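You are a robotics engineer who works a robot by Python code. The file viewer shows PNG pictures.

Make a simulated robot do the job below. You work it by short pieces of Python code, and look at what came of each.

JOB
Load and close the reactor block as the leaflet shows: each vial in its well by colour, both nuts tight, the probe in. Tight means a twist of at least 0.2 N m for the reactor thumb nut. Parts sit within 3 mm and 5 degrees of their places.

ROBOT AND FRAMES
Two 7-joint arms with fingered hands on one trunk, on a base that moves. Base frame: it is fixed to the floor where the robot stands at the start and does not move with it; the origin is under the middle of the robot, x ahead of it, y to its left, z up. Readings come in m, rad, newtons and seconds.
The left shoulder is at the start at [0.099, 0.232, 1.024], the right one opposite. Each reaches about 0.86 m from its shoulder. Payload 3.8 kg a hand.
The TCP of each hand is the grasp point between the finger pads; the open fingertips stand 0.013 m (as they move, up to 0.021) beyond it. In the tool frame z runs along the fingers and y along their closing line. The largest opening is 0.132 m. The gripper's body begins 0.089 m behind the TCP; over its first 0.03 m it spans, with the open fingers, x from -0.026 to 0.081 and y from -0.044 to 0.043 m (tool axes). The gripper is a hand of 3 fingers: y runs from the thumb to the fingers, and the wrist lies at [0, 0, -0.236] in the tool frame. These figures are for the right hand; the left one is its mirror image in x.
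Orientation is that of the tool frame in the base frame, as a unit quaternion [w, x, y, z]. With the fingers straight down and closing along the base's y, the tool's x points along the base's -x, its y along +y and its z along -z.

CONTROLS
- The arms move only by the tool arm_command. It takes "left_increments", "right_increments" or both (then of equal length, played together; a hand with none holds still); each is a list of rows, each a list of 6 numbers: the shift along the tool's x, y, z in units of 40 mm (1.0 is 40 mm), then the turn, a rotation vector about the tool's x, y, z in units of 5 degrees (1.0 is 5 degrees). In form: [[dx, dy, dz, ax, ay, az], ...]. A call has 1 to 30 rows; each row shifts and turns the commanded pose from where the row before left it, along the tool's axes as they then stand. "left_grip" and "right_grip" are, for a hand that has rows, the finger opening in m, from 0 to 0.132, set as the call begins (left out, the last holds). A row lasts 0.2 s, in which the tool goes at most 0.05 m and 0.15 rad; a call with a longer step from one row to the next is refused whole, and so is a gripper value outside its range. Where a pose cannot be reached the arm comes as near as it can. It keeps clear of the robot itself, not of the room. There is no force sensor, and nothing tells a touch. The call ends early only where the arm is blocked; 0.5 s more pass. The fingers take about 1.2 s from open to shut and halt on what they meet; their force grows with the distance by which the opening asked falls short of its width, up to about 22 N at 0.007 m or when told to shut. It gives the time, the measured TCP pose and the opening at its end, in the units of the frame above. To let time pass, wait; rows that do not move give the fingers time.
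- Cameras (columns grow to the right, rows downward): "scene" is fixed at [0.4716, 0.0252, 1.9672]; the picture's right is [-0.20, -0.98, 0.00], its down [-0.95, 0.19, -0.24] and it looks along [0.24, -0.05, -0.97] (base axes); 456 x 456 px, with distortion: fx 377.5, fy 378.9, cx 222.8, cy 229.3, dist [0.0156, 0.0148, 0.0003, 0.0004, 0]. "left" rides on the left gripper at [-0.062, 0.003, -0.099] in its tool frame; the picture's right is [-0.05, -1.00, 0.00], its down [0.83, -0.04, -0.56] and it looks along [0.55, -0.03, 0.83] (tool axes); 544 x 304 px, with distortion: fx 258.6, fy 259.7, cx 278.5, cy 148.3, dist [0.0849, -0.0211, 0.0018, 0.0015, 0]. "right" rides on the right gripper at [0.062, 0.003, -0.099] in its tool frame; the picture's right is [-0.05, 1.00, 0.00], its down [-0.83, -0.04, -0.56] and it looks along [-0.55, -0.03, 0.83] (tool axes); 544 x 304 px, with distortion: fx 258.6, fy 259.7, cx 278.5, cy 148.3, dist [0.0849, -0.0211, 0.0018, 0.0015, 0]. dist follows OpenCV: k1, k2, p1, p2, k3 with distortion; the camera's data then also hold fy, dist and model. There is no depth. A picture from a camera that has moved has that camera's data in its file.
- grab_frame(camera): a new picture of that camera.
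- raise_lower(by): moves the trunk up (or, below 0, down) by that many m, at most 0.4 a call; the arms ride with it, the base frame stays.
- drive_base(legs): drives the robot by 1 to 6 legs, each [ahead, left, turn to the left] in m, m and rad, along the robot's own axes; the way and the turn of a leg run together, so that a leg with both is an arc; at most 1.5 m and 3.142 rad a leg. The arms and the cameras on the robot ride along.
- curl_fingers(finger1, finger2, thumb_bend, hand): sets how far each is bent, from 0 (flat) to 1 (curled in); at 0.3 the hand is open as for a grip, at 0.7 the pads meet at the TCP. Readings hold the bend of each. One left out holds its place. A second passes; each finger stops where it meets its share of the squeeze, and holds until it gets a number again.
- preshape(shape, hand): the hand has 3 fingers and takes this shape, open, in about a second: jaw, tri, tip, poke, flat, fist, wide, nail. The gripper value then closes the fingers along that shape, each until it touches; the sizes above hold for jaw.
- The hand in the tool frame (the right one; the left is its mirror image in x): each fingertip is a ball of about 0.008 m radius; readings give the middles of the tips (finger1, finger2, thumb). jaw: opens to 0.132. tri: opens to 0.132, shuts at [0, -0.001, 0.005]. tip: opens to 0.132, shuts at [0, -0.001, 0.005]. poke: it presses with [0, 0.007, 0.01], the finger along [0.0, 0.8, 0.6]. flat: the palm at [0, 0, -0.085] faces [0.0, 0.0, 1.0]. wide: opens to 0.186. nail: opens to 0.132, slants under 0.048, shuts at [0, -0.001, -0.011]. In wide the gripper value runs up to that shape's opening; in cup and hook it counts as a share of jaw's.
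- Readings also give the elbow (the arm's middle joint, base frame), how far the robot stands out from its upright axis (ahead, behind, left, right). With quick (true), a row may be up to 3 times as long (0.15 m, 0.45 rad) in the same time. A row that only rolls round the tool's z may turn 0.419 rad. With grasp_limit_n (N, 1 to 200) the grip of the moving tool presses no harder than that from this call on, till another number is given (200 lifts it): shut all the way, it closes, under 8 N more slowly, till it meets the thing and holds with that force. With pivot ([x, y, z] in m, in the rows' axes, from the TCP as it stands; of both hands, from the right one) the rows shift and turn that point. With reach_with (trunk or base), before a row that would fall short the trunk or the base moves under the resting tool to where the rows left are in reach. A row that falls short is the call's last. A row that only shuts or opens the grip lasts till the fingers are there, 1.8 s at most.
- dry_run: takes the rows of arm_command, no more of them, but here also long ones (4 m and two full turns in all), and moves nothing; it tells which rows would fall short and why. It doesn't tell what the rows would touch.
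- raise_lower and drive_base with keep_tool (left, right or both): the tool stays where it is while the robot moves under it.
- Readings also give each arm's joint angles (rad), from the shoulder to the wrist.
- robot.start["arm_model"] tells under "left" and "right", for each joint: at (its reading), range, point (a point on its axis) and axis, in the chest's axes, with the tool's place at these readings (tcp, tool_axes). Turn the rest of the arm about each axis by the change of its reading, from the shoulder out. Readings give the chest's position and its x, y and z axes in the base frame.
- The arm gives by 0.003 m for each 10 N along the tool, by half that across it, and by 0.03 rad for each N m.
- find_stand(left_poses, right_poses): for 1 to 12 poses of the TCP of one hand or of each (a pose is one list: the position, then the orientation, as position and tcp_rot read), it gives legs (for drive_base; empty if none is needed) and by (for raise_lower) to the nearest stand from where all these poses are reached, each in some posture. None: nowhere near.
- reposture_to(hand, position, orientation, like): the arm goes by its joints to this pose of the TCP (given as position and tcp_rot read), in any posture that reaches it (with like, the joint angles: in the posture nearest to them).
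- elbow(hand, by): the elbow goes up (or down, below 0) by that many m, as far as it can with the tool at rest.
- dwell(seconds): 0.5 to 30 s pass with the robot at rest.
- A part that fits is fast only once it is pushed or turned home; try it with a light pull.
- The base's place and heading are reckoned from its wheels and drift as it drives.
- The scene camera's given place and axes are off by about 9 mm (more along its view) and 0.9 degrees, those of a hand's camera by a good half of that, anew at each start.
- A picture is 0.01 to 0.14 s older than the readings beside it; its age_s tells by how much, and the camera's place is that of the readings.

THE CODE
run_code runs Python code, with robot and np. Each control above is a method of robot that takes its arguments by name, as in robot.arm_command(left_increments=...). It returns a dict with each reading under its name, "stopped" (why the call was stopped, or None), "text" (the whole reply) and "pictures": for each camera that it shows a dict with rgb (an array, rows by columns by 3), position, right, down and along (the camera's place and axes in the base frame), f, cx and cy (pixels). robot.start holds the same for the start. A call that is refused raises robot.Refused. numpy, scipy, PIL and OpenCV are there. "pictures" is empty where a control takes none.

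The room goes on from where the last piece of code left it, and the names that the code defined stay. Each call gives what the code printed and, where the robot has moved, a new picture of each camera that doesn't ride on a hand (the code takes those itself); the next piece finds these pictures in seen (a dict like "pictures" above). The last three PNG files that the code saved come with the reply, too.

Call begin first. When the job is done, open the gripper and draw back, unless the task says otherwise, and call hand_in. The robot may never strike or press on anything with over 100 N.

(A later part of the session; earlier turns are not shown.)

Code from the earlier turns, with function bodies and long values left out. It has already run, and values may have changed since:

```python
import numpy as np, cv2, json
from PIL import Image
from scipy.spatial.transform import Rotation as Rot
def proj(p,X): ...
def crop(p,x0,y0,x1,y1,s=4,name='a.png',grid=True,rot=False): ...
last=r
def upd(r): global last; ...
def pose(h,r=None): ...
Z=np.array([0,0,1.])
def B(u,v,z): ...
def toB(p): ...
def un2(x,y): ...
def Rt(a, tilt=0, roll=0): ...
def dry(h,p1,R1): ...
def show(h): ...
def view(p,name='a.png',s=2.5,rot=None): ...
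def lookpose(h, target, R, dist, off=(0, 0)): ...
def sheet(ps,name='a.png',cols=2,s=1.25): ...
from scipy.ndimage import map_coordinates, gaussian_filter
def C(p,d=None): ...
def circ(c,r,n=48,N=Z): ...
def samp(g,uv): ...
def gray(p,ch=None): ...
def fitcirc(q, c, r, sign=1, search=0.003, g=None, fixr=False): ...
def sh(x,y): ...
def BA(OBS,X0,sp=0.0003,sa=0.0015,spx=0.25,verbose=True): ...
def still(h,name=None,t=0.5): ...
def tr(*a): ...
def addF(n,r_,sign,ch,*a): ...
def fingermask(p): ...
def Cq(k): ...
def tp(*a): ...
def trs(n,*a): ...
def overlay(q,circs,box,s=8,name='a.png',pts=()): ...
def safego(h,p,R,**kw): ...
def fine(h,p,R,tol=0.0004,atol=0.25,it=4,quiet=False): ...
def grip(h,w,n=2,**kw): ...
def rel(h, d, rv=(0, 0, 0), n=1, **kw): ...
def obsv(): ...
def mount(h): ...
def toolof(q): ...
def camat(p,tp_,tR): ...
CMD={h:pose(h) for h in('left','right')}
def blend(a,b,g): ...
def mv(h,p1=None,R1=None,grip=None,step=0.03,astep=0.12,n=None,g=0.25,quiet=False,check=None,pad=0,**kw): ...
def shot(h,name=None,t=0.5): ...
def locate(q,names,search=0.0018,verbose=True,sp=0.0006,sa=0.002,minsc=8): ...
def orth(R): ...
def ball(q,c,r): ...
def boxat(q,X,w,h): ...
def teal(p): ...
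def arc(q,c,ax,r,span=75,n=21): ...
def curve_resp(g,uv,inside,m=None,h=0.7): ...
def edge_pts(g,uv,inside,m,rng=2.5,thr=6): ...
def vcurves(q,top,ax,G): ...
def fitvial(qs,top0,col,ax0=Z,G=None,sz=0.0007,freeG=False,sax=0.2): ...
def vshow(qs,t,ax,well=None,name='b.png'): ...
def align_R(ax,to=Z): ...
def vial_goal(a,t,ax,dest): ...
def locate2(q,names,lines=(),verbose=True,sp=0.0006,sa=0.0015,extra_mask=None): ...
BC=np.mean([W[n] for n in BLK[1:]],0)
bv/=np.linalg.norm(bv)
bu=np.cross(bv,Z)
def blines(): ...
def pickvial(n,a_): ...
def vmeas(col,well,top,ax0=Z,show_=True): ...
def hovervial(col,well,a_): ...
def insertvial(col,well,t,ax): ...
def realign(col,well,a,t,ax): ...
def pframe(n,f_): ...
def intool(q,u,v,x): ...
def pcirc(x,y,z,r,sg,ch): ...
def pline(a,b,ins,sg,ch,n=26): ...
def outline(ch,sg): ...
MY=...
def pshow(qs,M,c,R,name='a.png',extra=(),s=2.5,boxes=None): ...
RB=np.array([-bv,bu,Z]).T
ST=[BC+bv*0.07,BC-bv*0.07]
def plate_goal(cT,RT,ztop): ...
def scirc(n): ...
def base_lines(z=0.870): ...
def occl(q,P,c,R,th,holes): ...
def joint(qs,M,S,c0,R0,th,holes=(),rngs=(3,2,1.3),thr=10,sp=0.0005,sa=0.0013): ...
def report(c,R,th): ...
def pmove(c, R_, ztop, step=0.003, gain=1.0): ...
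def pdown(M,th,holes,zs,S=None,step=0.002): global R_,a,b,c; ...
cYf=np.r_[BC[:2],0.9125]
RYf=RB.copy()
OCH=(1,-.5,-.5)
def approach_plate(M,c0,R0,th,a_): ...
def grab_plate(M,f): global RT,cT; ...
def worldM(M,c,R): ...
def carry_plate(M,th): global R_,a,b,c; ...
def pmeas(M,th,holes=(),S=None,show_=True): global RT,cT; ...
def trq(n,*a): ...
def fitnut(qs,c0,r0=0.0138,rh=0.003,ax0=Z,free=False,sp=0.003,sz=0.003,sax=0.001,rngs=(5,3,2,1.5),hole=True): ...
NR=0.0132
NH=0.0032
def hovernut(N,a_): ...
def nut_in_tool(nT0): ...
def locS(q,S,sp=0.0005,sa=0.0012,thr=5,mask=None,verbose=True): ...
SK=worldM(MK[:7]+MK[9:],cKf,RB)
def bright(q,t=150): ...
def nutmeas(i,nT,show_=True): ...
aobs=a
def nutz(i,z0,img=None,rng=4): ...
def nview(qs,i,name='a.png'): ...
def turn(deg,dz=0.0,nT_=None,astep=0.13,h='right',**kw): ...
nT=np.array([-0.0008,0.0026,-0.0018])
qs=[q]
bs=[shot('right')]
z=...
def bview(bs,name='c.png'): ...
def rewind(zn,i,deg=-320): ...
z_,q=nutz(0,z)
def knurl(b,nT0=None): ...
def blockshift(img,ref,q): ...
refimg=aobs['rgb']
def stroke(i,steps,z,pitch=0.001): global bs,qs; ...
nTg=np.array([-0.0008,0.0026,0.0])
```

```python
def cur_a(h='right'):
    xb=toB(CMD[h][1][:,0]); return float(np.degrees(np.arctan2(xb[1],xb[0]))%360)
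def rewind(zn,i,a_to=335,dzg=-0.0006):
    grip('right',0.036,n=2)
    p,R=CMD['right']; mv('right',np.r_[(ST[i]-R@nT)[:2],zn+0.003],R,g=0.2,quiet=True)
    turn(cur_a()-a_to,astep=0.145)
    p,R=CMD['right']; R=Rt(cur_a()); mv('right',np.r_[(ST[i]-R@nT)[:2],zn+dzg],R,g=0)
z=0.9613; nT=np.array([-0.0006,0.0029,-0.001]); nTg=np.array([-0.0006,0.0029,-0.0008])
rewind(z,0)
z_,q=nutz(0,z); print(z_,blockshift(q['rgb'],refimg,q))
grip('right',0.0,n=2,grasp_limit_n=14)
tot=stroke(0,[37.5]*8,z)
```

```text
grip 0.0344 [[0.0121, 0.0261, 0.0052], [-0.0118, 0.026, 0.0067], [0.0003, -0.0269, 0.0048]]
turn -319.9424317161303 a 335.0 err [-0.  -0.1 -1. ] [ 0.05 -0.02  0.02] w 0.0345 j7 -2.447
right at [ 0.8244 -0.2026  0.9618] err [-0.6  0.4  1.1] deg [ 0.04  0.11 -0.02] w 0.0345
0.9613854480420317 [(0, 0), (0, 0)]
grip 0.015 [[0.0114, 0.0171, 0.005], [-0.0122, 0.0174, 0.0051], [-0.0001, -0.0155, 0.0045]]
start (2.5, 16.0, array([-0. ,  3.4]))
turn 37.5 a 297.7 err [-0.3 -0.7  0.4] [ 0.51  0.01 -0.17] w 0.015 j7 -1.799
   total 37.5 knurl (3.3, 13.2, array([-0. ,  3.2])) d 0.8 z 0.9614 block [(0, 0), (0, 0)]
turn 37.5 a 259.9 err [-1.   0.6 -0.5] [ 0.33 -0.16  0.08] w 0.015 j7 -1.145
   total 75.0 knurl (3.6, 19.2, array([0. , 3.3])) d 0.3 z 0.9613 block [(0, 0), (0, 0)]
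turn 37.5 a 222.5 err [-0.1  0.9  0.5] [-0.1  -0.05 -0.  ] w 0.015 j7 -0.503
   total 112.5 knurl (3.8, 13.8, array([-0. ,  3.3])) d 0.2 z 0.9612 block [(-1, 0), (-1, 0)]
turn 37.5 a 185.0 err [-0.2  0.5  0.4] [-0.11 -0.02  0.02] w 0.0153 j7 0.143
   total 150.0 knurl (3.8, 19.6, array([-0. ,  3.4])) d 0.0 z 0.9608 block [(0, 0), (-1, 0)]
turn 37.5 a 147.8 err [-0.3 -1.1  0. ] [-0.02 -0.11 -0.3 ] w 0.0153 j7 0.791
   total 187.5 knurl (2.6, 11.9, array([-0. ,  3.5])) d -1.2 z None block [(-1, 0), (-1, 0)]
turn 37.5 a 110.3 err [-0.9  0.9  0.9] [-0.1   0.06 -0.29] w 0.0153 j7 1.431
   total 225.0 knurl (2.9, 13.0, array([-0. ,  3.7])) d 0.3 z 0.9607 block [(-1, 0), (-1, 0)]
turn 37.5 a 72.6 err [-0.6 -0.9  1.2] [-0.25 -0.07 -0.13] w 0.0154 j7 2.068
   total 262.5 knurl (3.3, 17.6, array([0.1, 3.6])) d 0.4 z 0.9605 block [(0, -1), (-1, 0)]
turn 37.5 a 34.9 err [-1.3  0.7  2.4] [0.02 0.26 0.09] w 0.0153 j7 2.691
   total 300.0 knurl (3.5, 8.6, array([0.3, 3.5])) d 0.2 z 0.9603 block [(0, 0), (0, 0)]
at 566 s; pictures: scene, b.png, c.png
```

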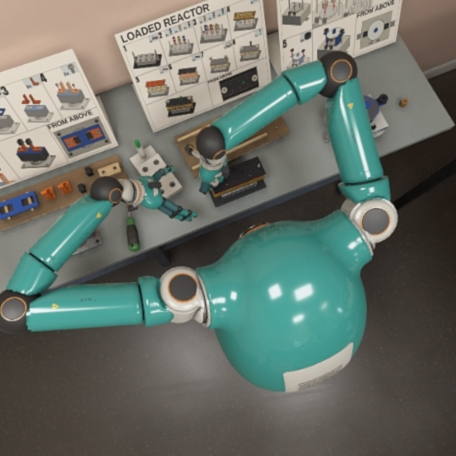

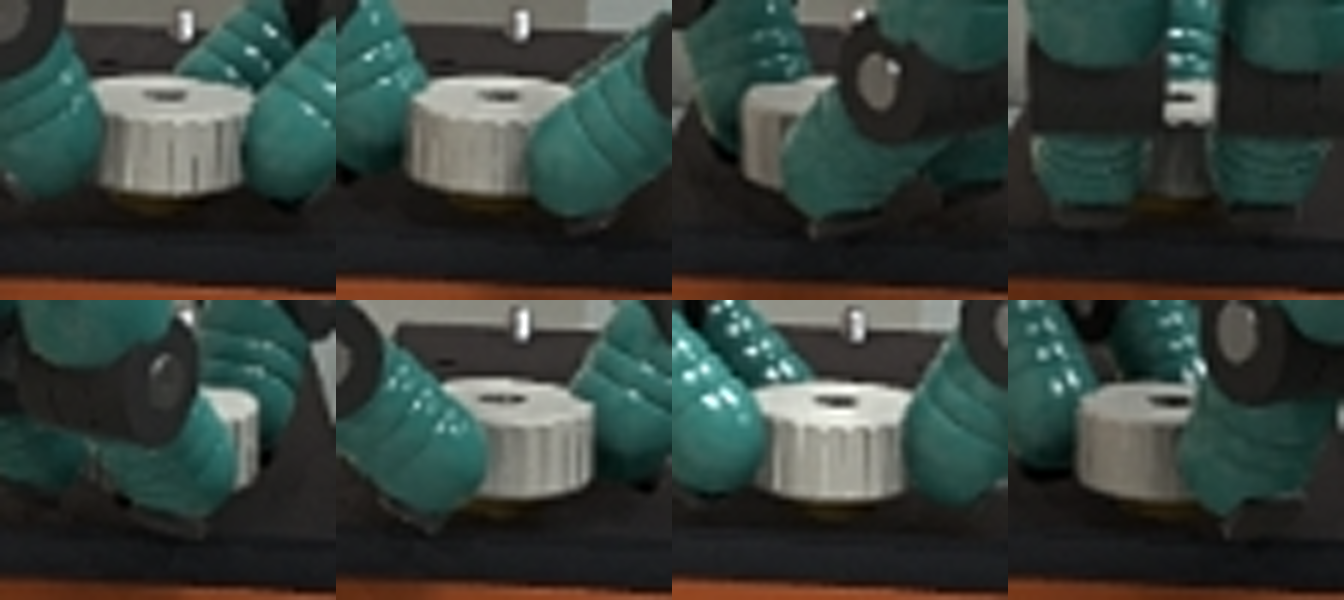

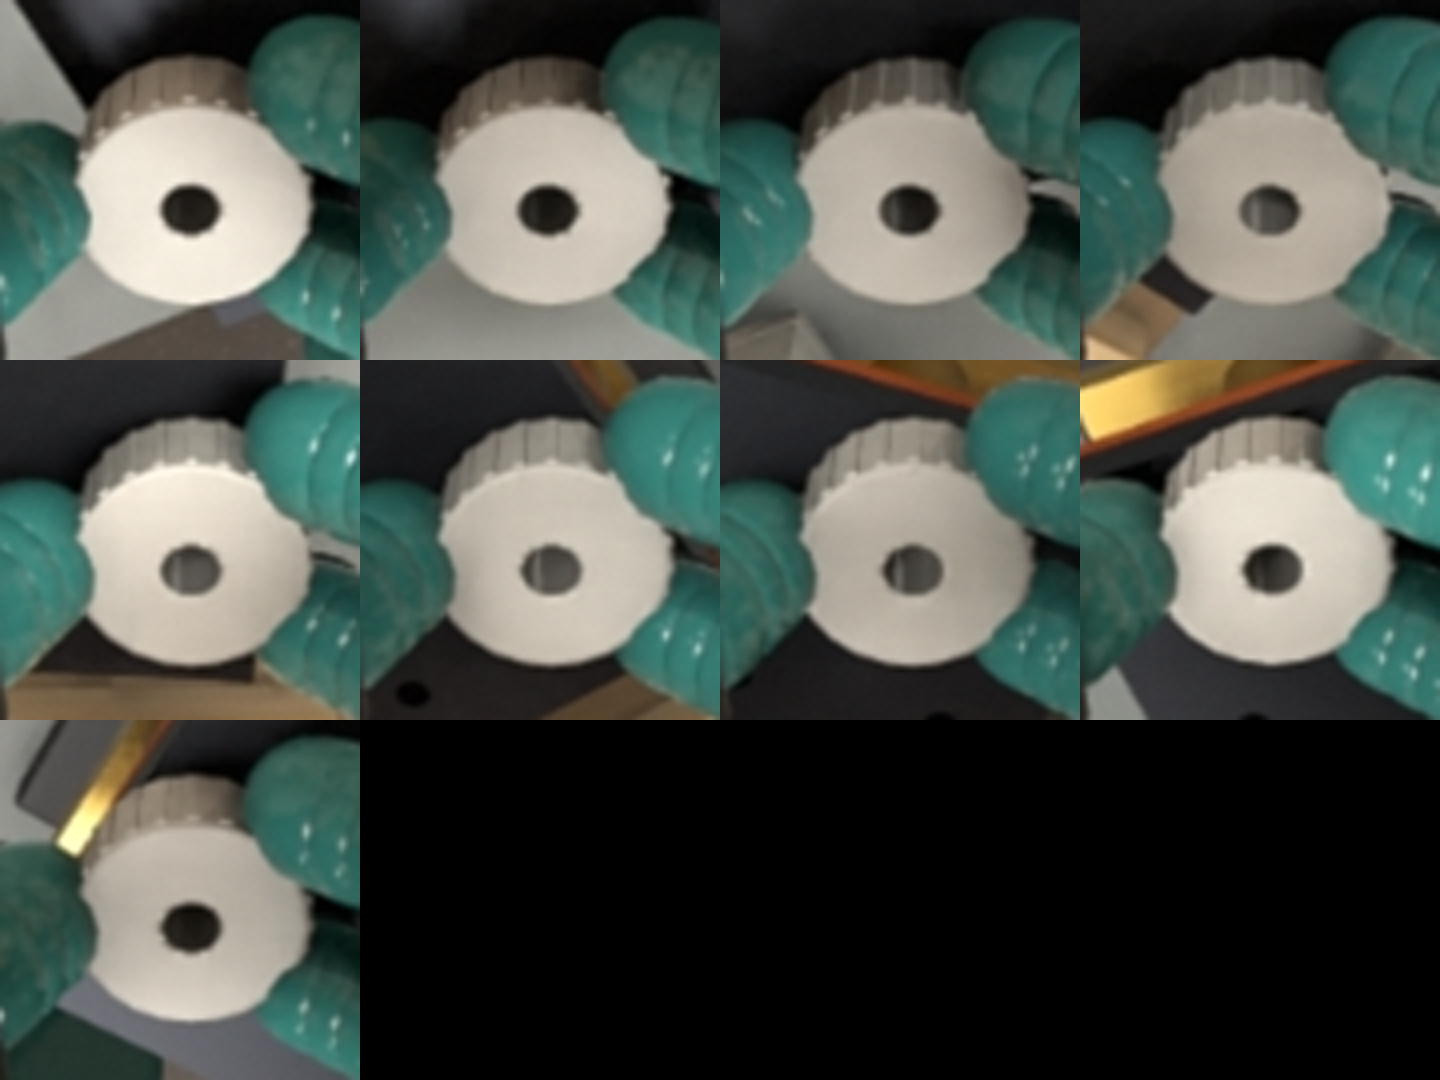

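```python
z=0.9604; nT=np.array([-0.0003,0.0031,-0.001]); nTg=np.array([-0.0003,0.0031,-0.0008])
rewind(z,0)
z_,q=nutz(0,z); print(z_,blockshift(q['rgb'],refimg,q))
grip('right',0.0,n=2,grasp_limit_n=14)
tot=stroke(0,[22.5]*13,z,pitch=0.0006)
```

```text
grip 0.0355 [[0.0124, 0.0259, 0.0042], [-0.0116, 0.0264, 0.0044], [-0.0005, -0.0271, 0.0044]]
turn -299.9970751951429 a 335.3 err [-0.8  0.2  1.5] [ 0.31  0.14 -0.33] w 0.0355 j7 -2.443
right at [ 0.8245 -0.2011  0.9614] err [-0.3  1.6  1.6] deg [ 0.29 -0.21  0.11] w 0.0355
0.960485239140935 [(0, 0), (0, 0)]
grip 0.0175 [[0.0126, 0.0172, 0.0054], [-0.0128, 0.0162, 0.005], [0.0002, -0.0162, 0.0044]]
start (3.7, 16.6, array([0.5, 3.4]))
turn 22.5 a 312.8 err [-0.2 -0.2  1.5] [ 0.07 -0.14 -0.25] w 0.0174 j7 -2.059
   total 22.5 knurl (1.6, 15.5, array([0.5, 3.4])) d -2.1 z 0.9604 block [(0, 0), (0, 0)]
   change
at 584 s; pictures: scene, b.png, c.png
```

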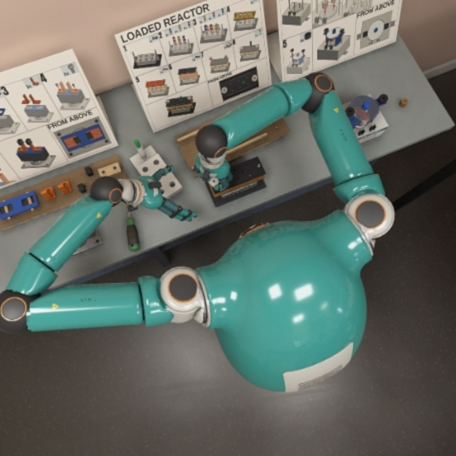

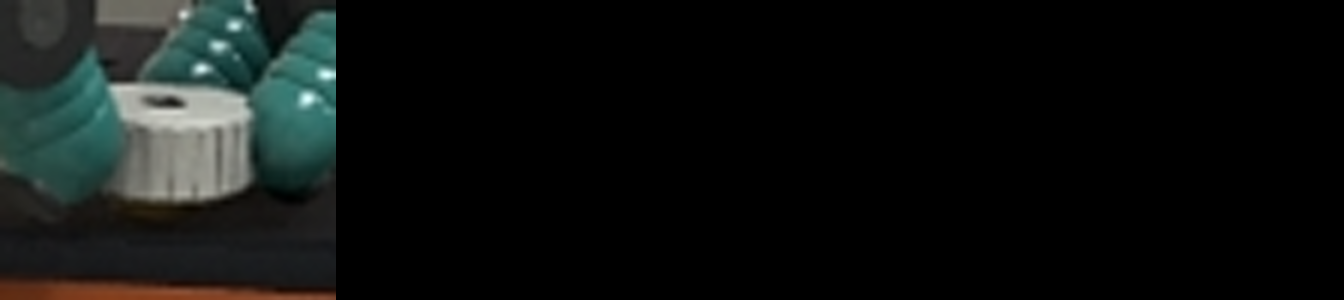

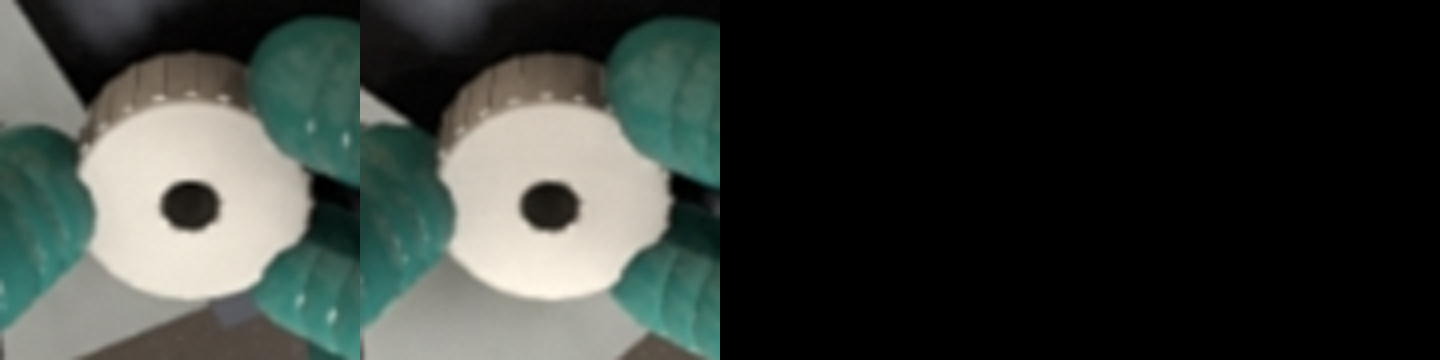

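```python
def creep(i,d,n,z,stop=99):
    global qs,bs
    b=shot('right'); qs=[];bs=[b]; k0=knurl(b,nTg); print('start',k0); tot=0; lag=0
    for _ in range(n):
        turn(d,0); tot+=d
        b=shot('right'); k=knurl(b,nTg); z_,q=nutz(i,z); qs.append(q); bs.append(b); sft=blockshift(q['rgb'],refimg,q)
        dk=(k[0]-k0[0]+10.5)%15-10.5; k0=k; lag-=dk
        print('   total',tot,'knurl',k,'d',round(dk,1),'lag',round(lag,1),'z',None if z_ is None else round(z_,4),'block',sft)
        if lag>stop or np.abs(sft).max()>1: print('   stop'); break
    nview(qs,i,'b.png'); bview(bs); return tot,lag
creep(0,6,7,z,stop=12)
```

```text
start (1.8, 13.9, array([0.5, 3.3]))
turn 6 a 306.8 err [-0.3 -0.1  1.7] [ 0.17 -0.19 -0.31] w 0.0173 j7 -1.958
   total 6 knurl (1.5, 15.6, array([0.6, 3.4])) d -0.3 lag 0.3 z 0.9604 block [(0, 0), (0, 0)]
turn 6 a 300.6 err [-0.3  0.   1.5] [ 0.01 -0.26 -0.1 ] w 0.0173 j7 -1.852
   total 12 knurl (1.1, 16.9, array([0.5, 3.4])) d -0.4 lag 0.7 z 0.9604 block [(0, 0), (0, 0)]
turn 6 a 294.9 err [-0.5 -0.2  0.7] [-0.11 -0.2  -0.36] w 0.0173 j7 -1.754
   total 18 knurl (1.6, 16.6, array([0.3, 3.4])) d 0.5 lag 0.2 z 0.9602 block [(0, 0), (0, 0)]
turn 6 a 288.6 err [-0.7 -0.1  0.6] [-0.12 -0.2  -0.1 ] w 0.0173 j7 -1.644
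   total 24 knurl (1.1, 16.2, array([0.6, 3.3])) d -0.5 lag 0.7 z 0.9603 block [(0, 0), (0, 0)]
turn 6 a 282.6 err [-0.7  0.   0.9] [-0.22 -0.13 -0.12] w 0.0168 j7 -1.541
   total 30 knurl (1.4, 19.1, array([0.6, 3.3])) d 0.3 lag 0.4 z 0.9602 block [(0, 0), (0, 0)]
turn 6 a 276.8 err [-0.2  1.   1.2] [-0.09  0.07 -0.27] w 0.0167 j7 -1.438
   total 36 knurl (1.5, 18.1, array([0.7, 3.2])) d 0.1 lag 0.3 z 0.9603 block [(0, 0), (0, 0)]
turn 6 a 271.0 err [-0.2  1.   1. ] [-0.18  0.15 -0.47] w 0.0167 j7 -1.337
   total 42 knurl (1.4, 21.4, array([0.7, 3.2])) d -0.1 lag 0.4 z 0.9602 block [(0, 0), (0, 0)]
at 597 s; pictures: scene, b.png, c.png
```

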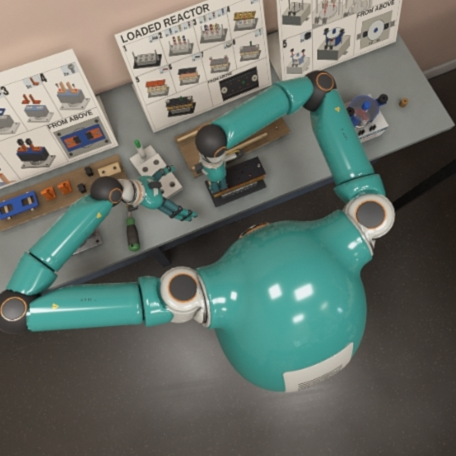

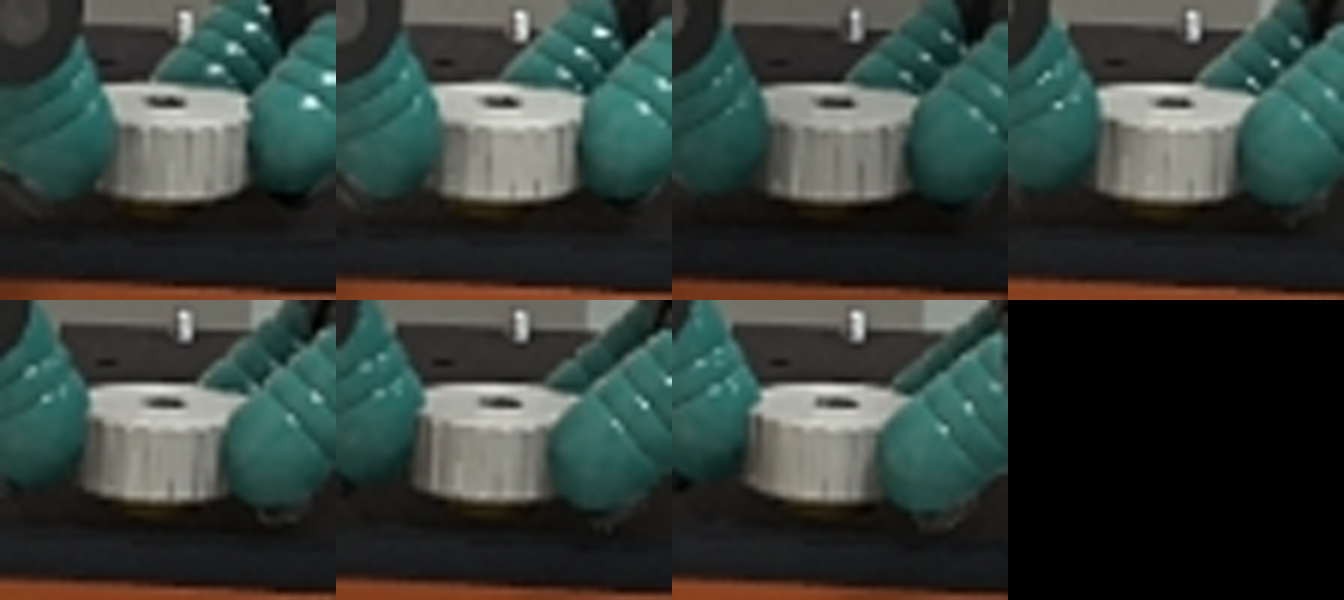

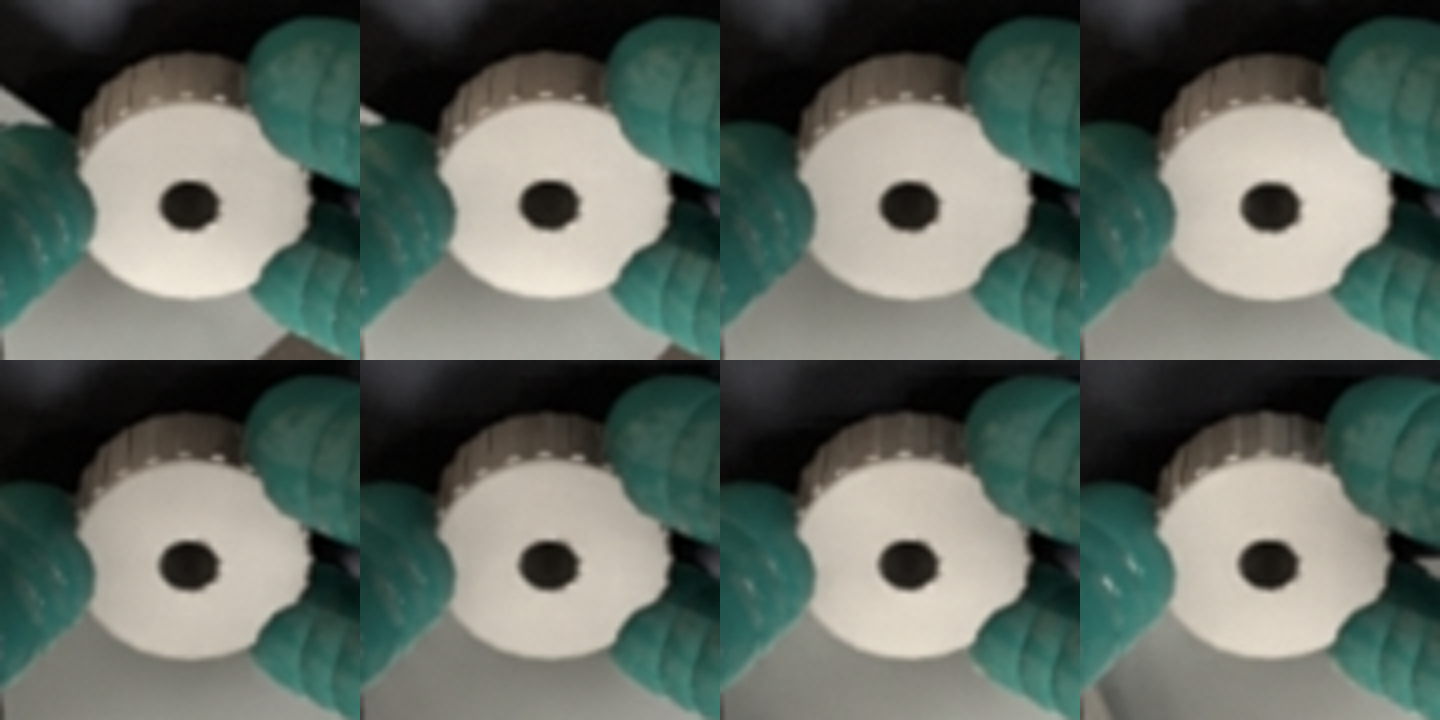

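```python
z=0.9602
tot=stroke(0,[22.5]*10,z,pitch=0.001)
```

```text
start (1.4, 18.7, array([0.7, 3.2]))
turn 22.5 a 248.0 err [0.7 0.7 1.3] [-0.23  0.1   0.01] w 0.0165 j7 -0.946
   total 22.5 knurl (1.5, 17.7, array([0.7, 3. ])) d 0.1 z 0.9601 block [(0, 0), (0, 0)]
turn 22.5 a 225.8 err [-0.3  0.7  0.8] [ 0.05 -0.1  -0.33] w 0.0165 j7 -0.555
   total 45.0 knurl (1.5, 15.7, array([0.7, 3. ])) d 0.0 z 0.9599 block [(0, 0), (0, 0)]
turn 22.5 a 203.3 err [-1.   0.1  0.4] [-0.14  0.08 -0.3 ] w 0.0165 j7 -0.171
   total 67.5 knurl (0.9, 17.9, array([0.8, 3. ])) d -0.6 z 0.9599 block [(0, 0), (0, 0)]
turn 22.5 a 180.6 err [-0.8  0.9  1.3] [-0.01  0.11 -0.09] w 0.0165 j7 0.22
   total 90.0 knurl (0.7, 19.8, array([0.8, 3. ])) d -0.2 z 0.9599 block [(0, 0), (0, 0)]
turn 22.5 a 158.1 err [1.8 0.3 0.7] [ 0.    0.   -0.09] w 0.0162 j7 0.611
   total 112.5 knurl (-0.3, 17.7, array([0.7, 3. ])) d -1.0 z 0.9605 block [(0, 0), (-1, 0)]
turn 22.5 a 135.9 err [ 0.3 -0.6  1.6] [-0.03 -0.11 -0.37] w 0.0165 j7 0.995
   total 135.0 knurl (-1.0, 13.7, array([0.7, 3. ])) d -0.7 z 0.9599 block [(-1, 0), (-1, 0)]
turn 22.5 a 113.2 err [ 0.6 -0.5  2. ] [-0.05  0.16 -0.16] w 0.0165 j7 1.384
   total 157.5 knurl (-1.3, 13.2, array([0.6, 3. ])) d -0.3 z 0.9598 block [(-1, 0), (-1, 0)]
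turn 22.5 a 91.1 err [-0.2 -1.1  2.4] [ 0.15  0.18 -0.63] w 0.0168 j7 1.758
   total 180.0 knurl (-2.5, 11.3, array([0.9, 2.8])) d -1.2 z 0.9598 block [(-1, 0), (-1, 0)]
turn 22.5 a 68.2 err [-0.3 -1.1  1.8] [ 0.    0.   -0.24] w 0.0161 j7 2.147
   total 202.5 knurl (-1.9, 16.8, array([0.9, 3.2])) d 0.6 z 0.9598 block [(-1, 0), (-1, 0)]
turn 22.5 a 45.8 err [-0.3 -0.2  2.4] [-0.16  0.05 -0.33] w 0.0161 j7 2.517
   total 225.0 knurl (-1.4, 15.8, array([0.6, 3. ])) d 0.5 z 0.9595 block [(-1, -1), (-1, 0)]
at 623 s; pictures: scene, b.png, c.png
```

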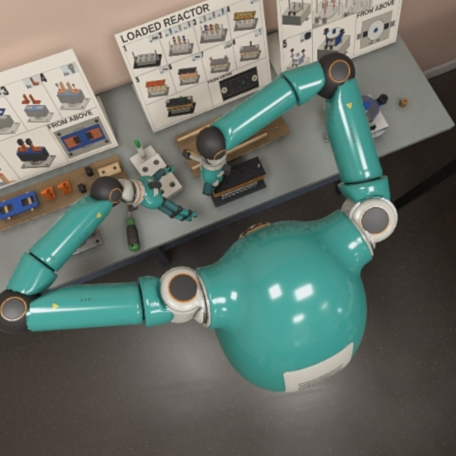

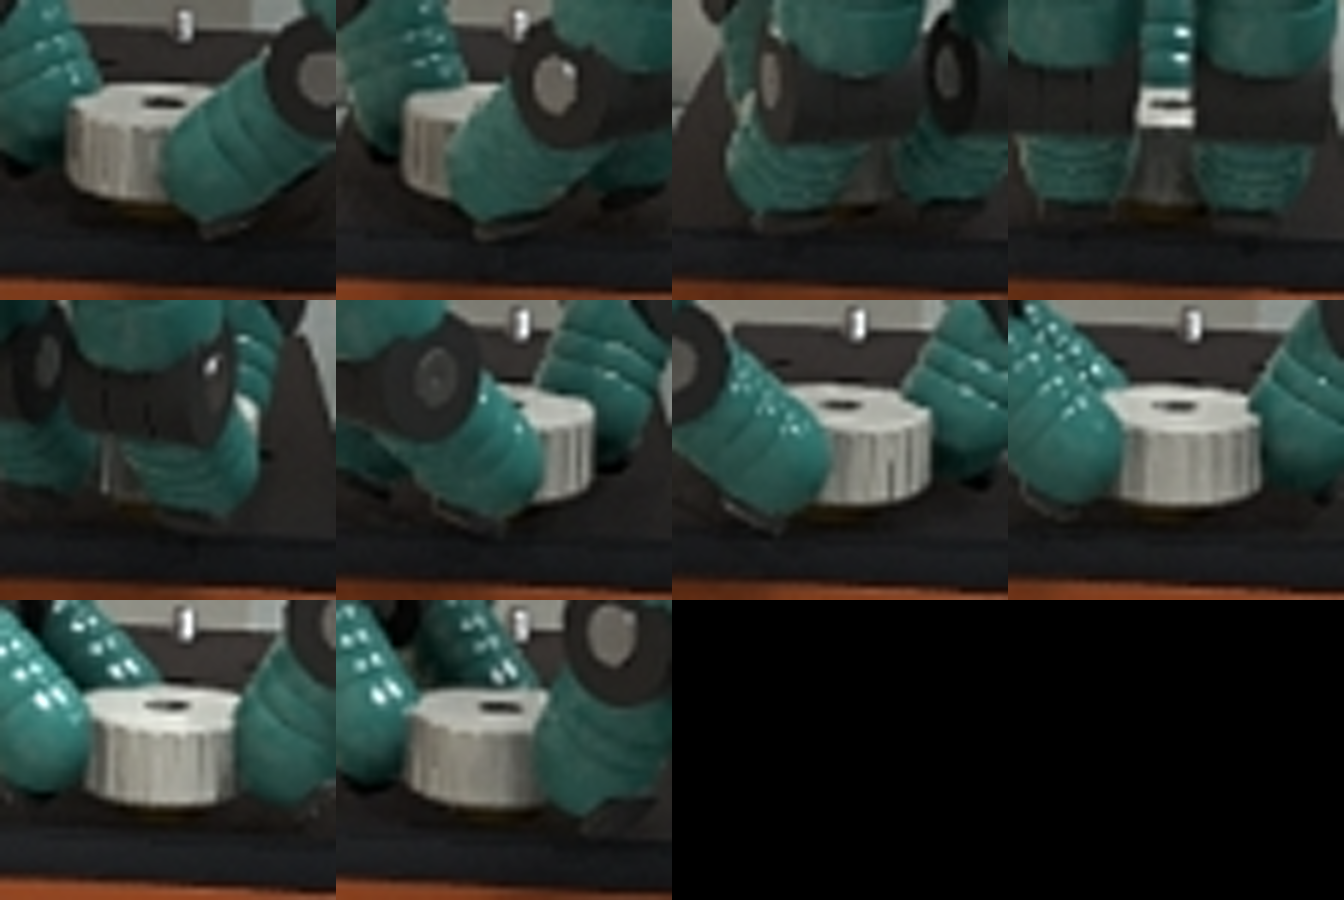

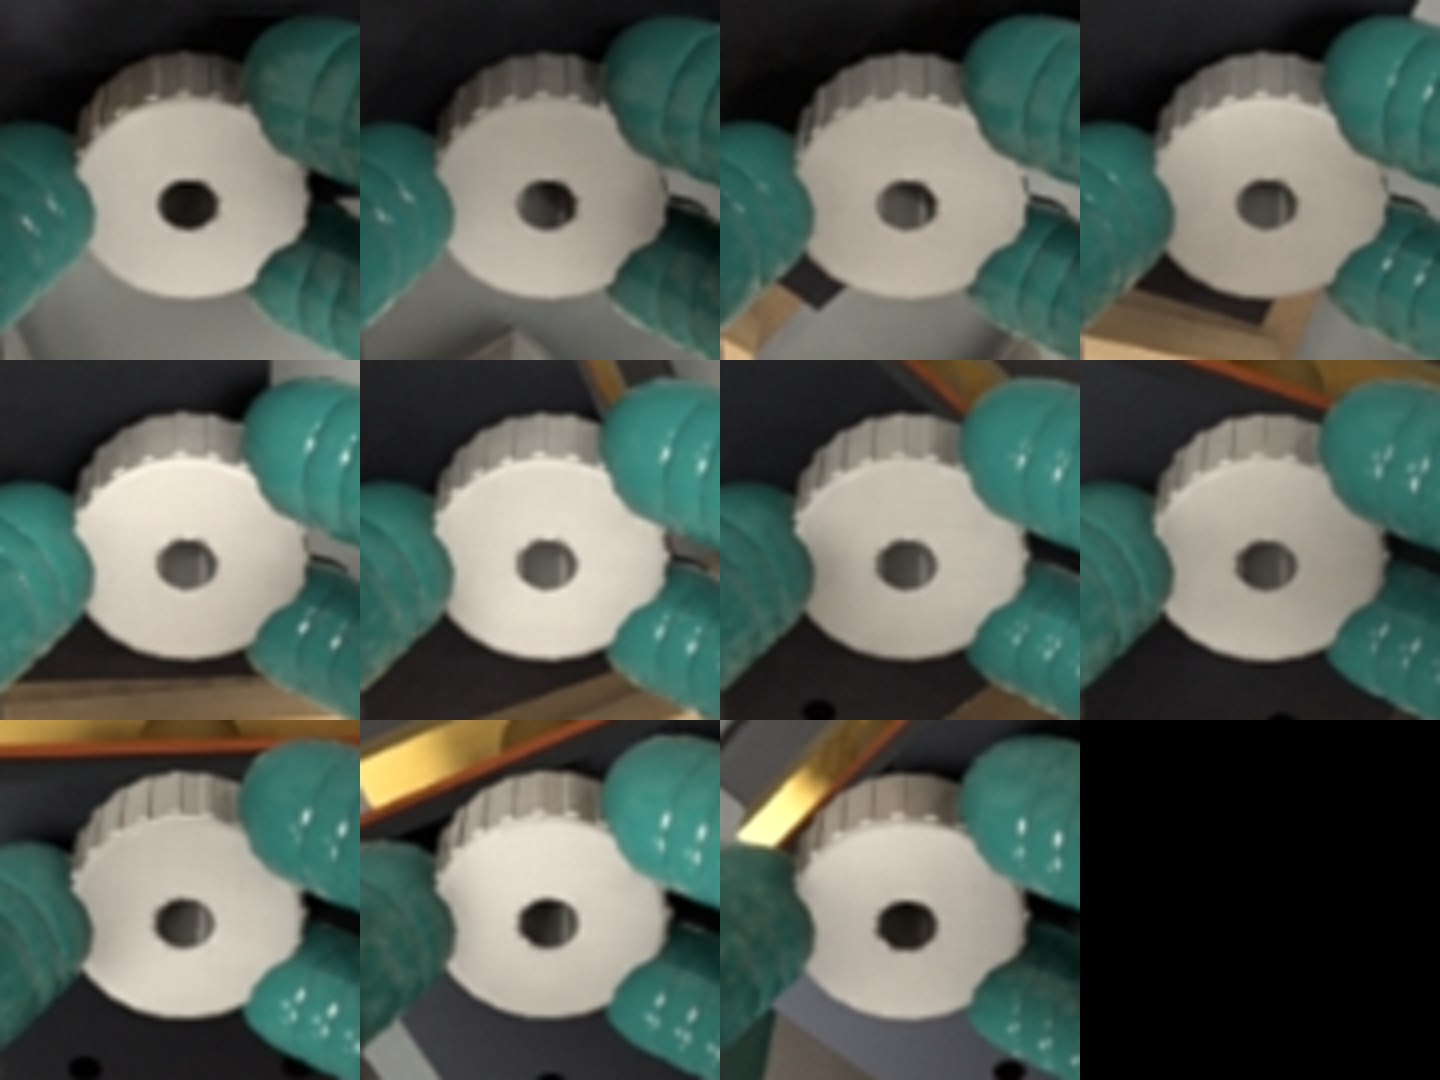

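```python
z=0.9596; nT=np.array([-0.0002,0.003,-0.001]); nTg=np.array([-0.0002,0.003,0.0005])
rewind(z,0,dzg=-0.0003)
z_,q=nutz(0,z); print(z_,blockshift(q['rgb'],refimg,q))
grip('right',0.0,n=2,grasp_limit_n=14)
tot=stroke(0,[22.5]*13,z,pitch=0.0006)
```

```text
grip 0.0356 [[0.0124, 0.0268, 0.0044], [-0.0122, 0.0261, 0.0048], [0.0002, -0.0271, 0.0043]]
turn -289.4026100736244 a 335.6 err [-1.1 -0.3  1.6] [-0.    0.13 -0.56] w 0.036 j7 -2.456
right at [ 0.825  -0.204   0.9596] err [ 0.4 -1.2  0.3] deg [0.   0.   0.33] w 0.036
0.9596 [(-1, 0), (-1, 0)]
grip 0.017 [[0.012, 0.0163, 0.0046], [-0.0117, 0.0176, 0.005], [-0.0003, -0.0166, 0.0045]]
start (3.1, 17.5, array([-0.6,  2.7]))
turn 22.5 a 313.0 err [-0.1 -0.7  0.4] [-0.22  0.07 -0.5 ] w 0.0166 j7 -2.068
   total 22.5 knurl (1.7, 15.9, array([-0.5,  2.9])) d -1.4 z 0.9596 block [(-1, -1), (-1, 0)]
turn 22.5 a 290.6 err [-0.3  0.8  1.9] [ 0.1  -0.06 -0.6 ] w 0.0164 j7 -1.686
   total 45.0 knurl (1.6, 17.2, array([-0.5,  3.1])) d -0.1 z 0.9593 block [(0, -1), (-1, 0)]
turn 22.5 a 267.7 err [-0.4 -0.   1.4] [-0.24 -0.1  -0.21] w 0.0164 j7 -1.299
   total 67.5 knurl (1.9, 20.8, array([-0.5,  3.1])) d 0.3 z 0.9593 block [(-1, -1), (-1, 0)]
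turn 22.5 a 245.6 err [-1.9 -0.2  2.1] [-0.14  0.18 -0.63] w 0.0164 j7 -0.915
   total 90.0 knurl (2.1, 16.5, array([-0.3,  3.2])) d 0.2 z 0.9592 block [(0, -1), (0, 0)]
turn 22.5 a 222.9 err [-1.1  0.2  1.7] [ 0.   -0.26 -0.36] w 0.0175 j7 -0.522
   total 112.5 knurl (1.0, 14.5, array([-0.7,  3.3])) d -1.1 z 0.9589 block [(1, 0), (1, 0)]
turn 22.5 a 200.5 err [ 0.9 -0.5  0.1] [ 0.    0.   -0.55] w 0.0174 j7 -0.138
   total 135.0 knurl (0.7, 19.0, array([-0.7,  3.4])) d -0.3 z 0.9592 block [(1, 0), (1, 0)]
turn 22.5 a 177.8 err [ 0.6 -0.4  2. ] [-0.22 -0.13 -0.33] w 0.0167 j7 0.248
   total 157.5 knurl (0.9, 21.0, array([-0.3,  3.7])) d 0.2 z 0.9591 block [(1, 0), (1, 0)]
turn 22.5 a 155.2 err [ 1.3 -0.   2.3] [ 0.01  0.11 -0.22] w 0.0167 j7 0.637
   total 180.0 knurl (0.1, 17.4, array([-0.1,  3.7])) d -0.8 z 0.9591 block [(1, 0), (1, 0)]
turn 22.5 a 133.0 err [-0.4  0.5  2. ] [-0.07 -0.22 -0.5 ] w 0.0167 j7 1.023
   total 202.5 knurl (-0.7, 14.0, array([-0. ,  3.6])) d -0.8 z 0.9596 block [(1, 0), (1, 0)]
turn 22.5 a 110.7 err [-0.2 -0.3  1.6] [-0.36  0.07 -0.7 ] w 0.0167 j7 1.403
   total 225.0 knurl (-1.1, 13.7, array([0.1, 3.5])) d -0.4 z 0.9593 block [(0, 0), (0, 0)]
turn 22.5 a 88.0 err [-0.1  1.2  1.4] [-0.42  0.21 -0.54] w 0.0161 j7 1.78
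   total 247.5 knurl (-2.3, 10.5, array([0.1, 3.5])) d -1.2 z 0.9592 block [(0, 0), (0, 0)]
turn 22.5 a 65.6 err [-0.2 -0.4  2.1] [-0.05  0.25 -0.63] w 0.0161 j7 2.154
   total 270.0 knurl (-2.7, 17.8, array([-0.1,  3.4])) d -0.4 z 0.9591 block [(0, 0), (0, 0)]
turn 22.5 a 43.1 err [0.5 0.8 1.2] [-0.1   0.2  -0.62] w 0.016 j7 2.536
   total 292.5 knurl (-3.9, 13.9, array([0.1, 3.2])) d -1.2 z 0.959 block [(0, 0), (0, 0)]
at 668 s; pictures: scene, b.png, c.png
```

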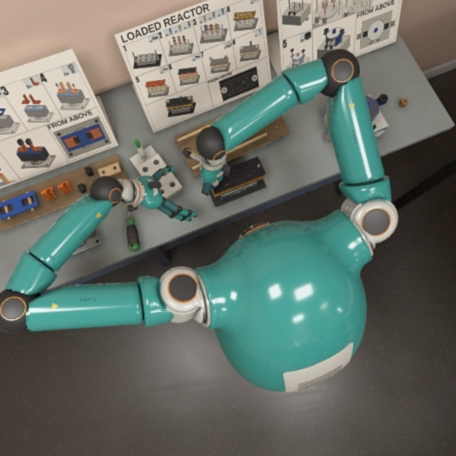

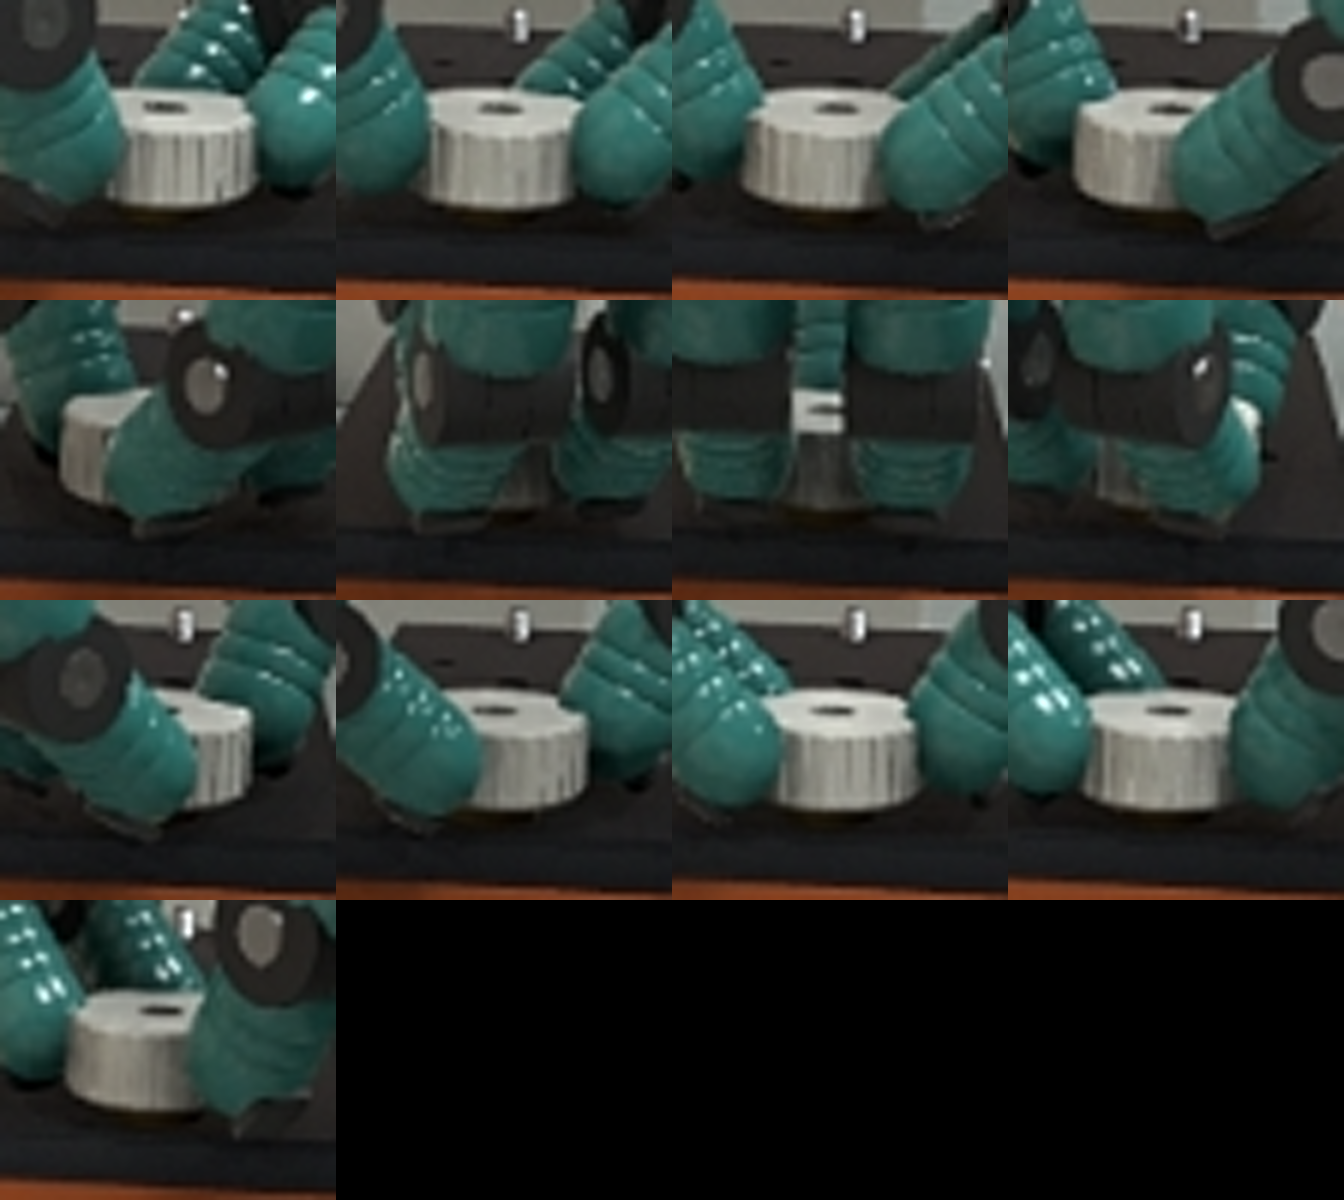

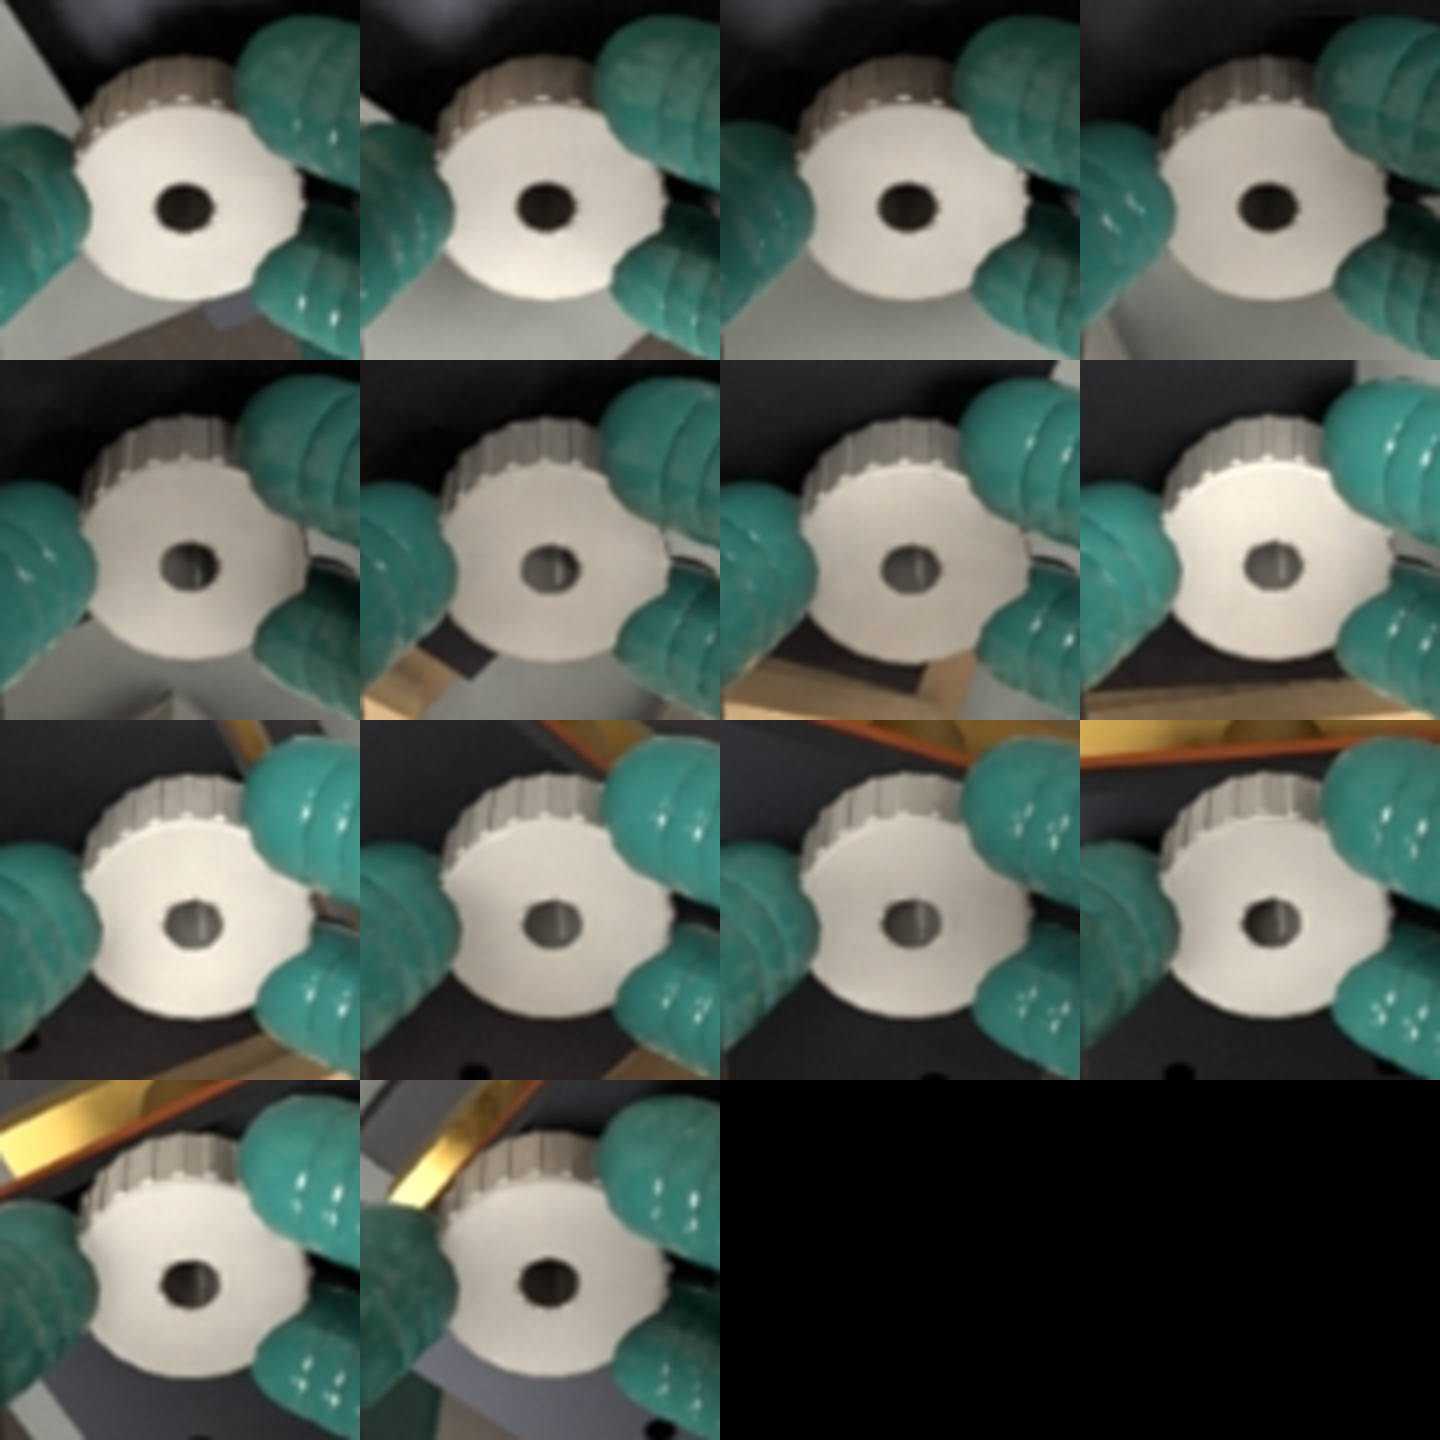

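```python
grip('right',0.036,n=2)
p,R=CMD['right']; mv('right',p+Z*0.03,R,step=0.01,g=0.5)
turn(cur_a()-180,astep=0.145)
p,R=CMD['right']; mv('right',B(0.86,-0.33,1.02),R)
pL0,RL0=CMD['left']
R=Rt(270,48); pl=lookpose('left',np.r_[ST[0][:2],0.950],R,0.125); print(toB(pl))
mv('left',pl,R,step=0.015); show('left')
a=shot('left')
def enh(q,box,s,g=0.55):
    c=crop(q,*box,s,None,grid=False); return (255*(c/255.)**g).astype(np.uint8)
a=locS(a,SK+worldM(outline(OCH,1)[3:],np.r_[BC[:2],0.9366],RB)+worldM(MY[12:],cYf,RYf))
bx=boxat(a,np.r_[ST[0][:2],0.945],140,100); print(bx)
Image.fromarray(enh(a,bx,9)[::-1,::-1]).save('a.png'); view(a,'b.png',2,rot=True)
```

```text
grip 0.0347 [[0.0123, 0.0264, 0.0064], [-0.0122, 0.0267, 0.0049], [-0.0003, -0.0272, 0.0042]]
right at [ 0.8207 -0.2043  0.9915] err [-0.6 -1.2  2.7] deg [ 0.09 -0.33  0.46] w 0.0351
turn -137.26936842154822 a 180.5 err [ 0.4 -0.4  2. ] [-0.18  0.14 -0.48] w 0.0351 j7 0.211
right at [ 0.8611 -0.3306  1.02  ] err [ 1.1 -0.6  0. ] deg [0.2  0.37 0.36] w 0.0351
[ 0.8227 -0.1969  0.9478]
left at [ 0.8221 -0.1979  0.9468] err [-0.6 -1.1 -1. ] deg [ 0.02  0.21 -0.24] w 0.1315
left uvz [ 0.8221 -0.1979  0.9468] x [-0.     -0.6694  0.7429] z [-0.0056 -0.7429 -0.6694] w 0.1315 j [1.934, 1.548, -1.417, 2.44, -1.105, 0.588, 1.107]
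locS left 61 med 0.22 [-0.5 -0.1  0.3  4.5 -0.4  0.  -0.1 -0.1]
(216, 85, 356, 185)
at 678 s; pictures: scene, a.png, b.png
```

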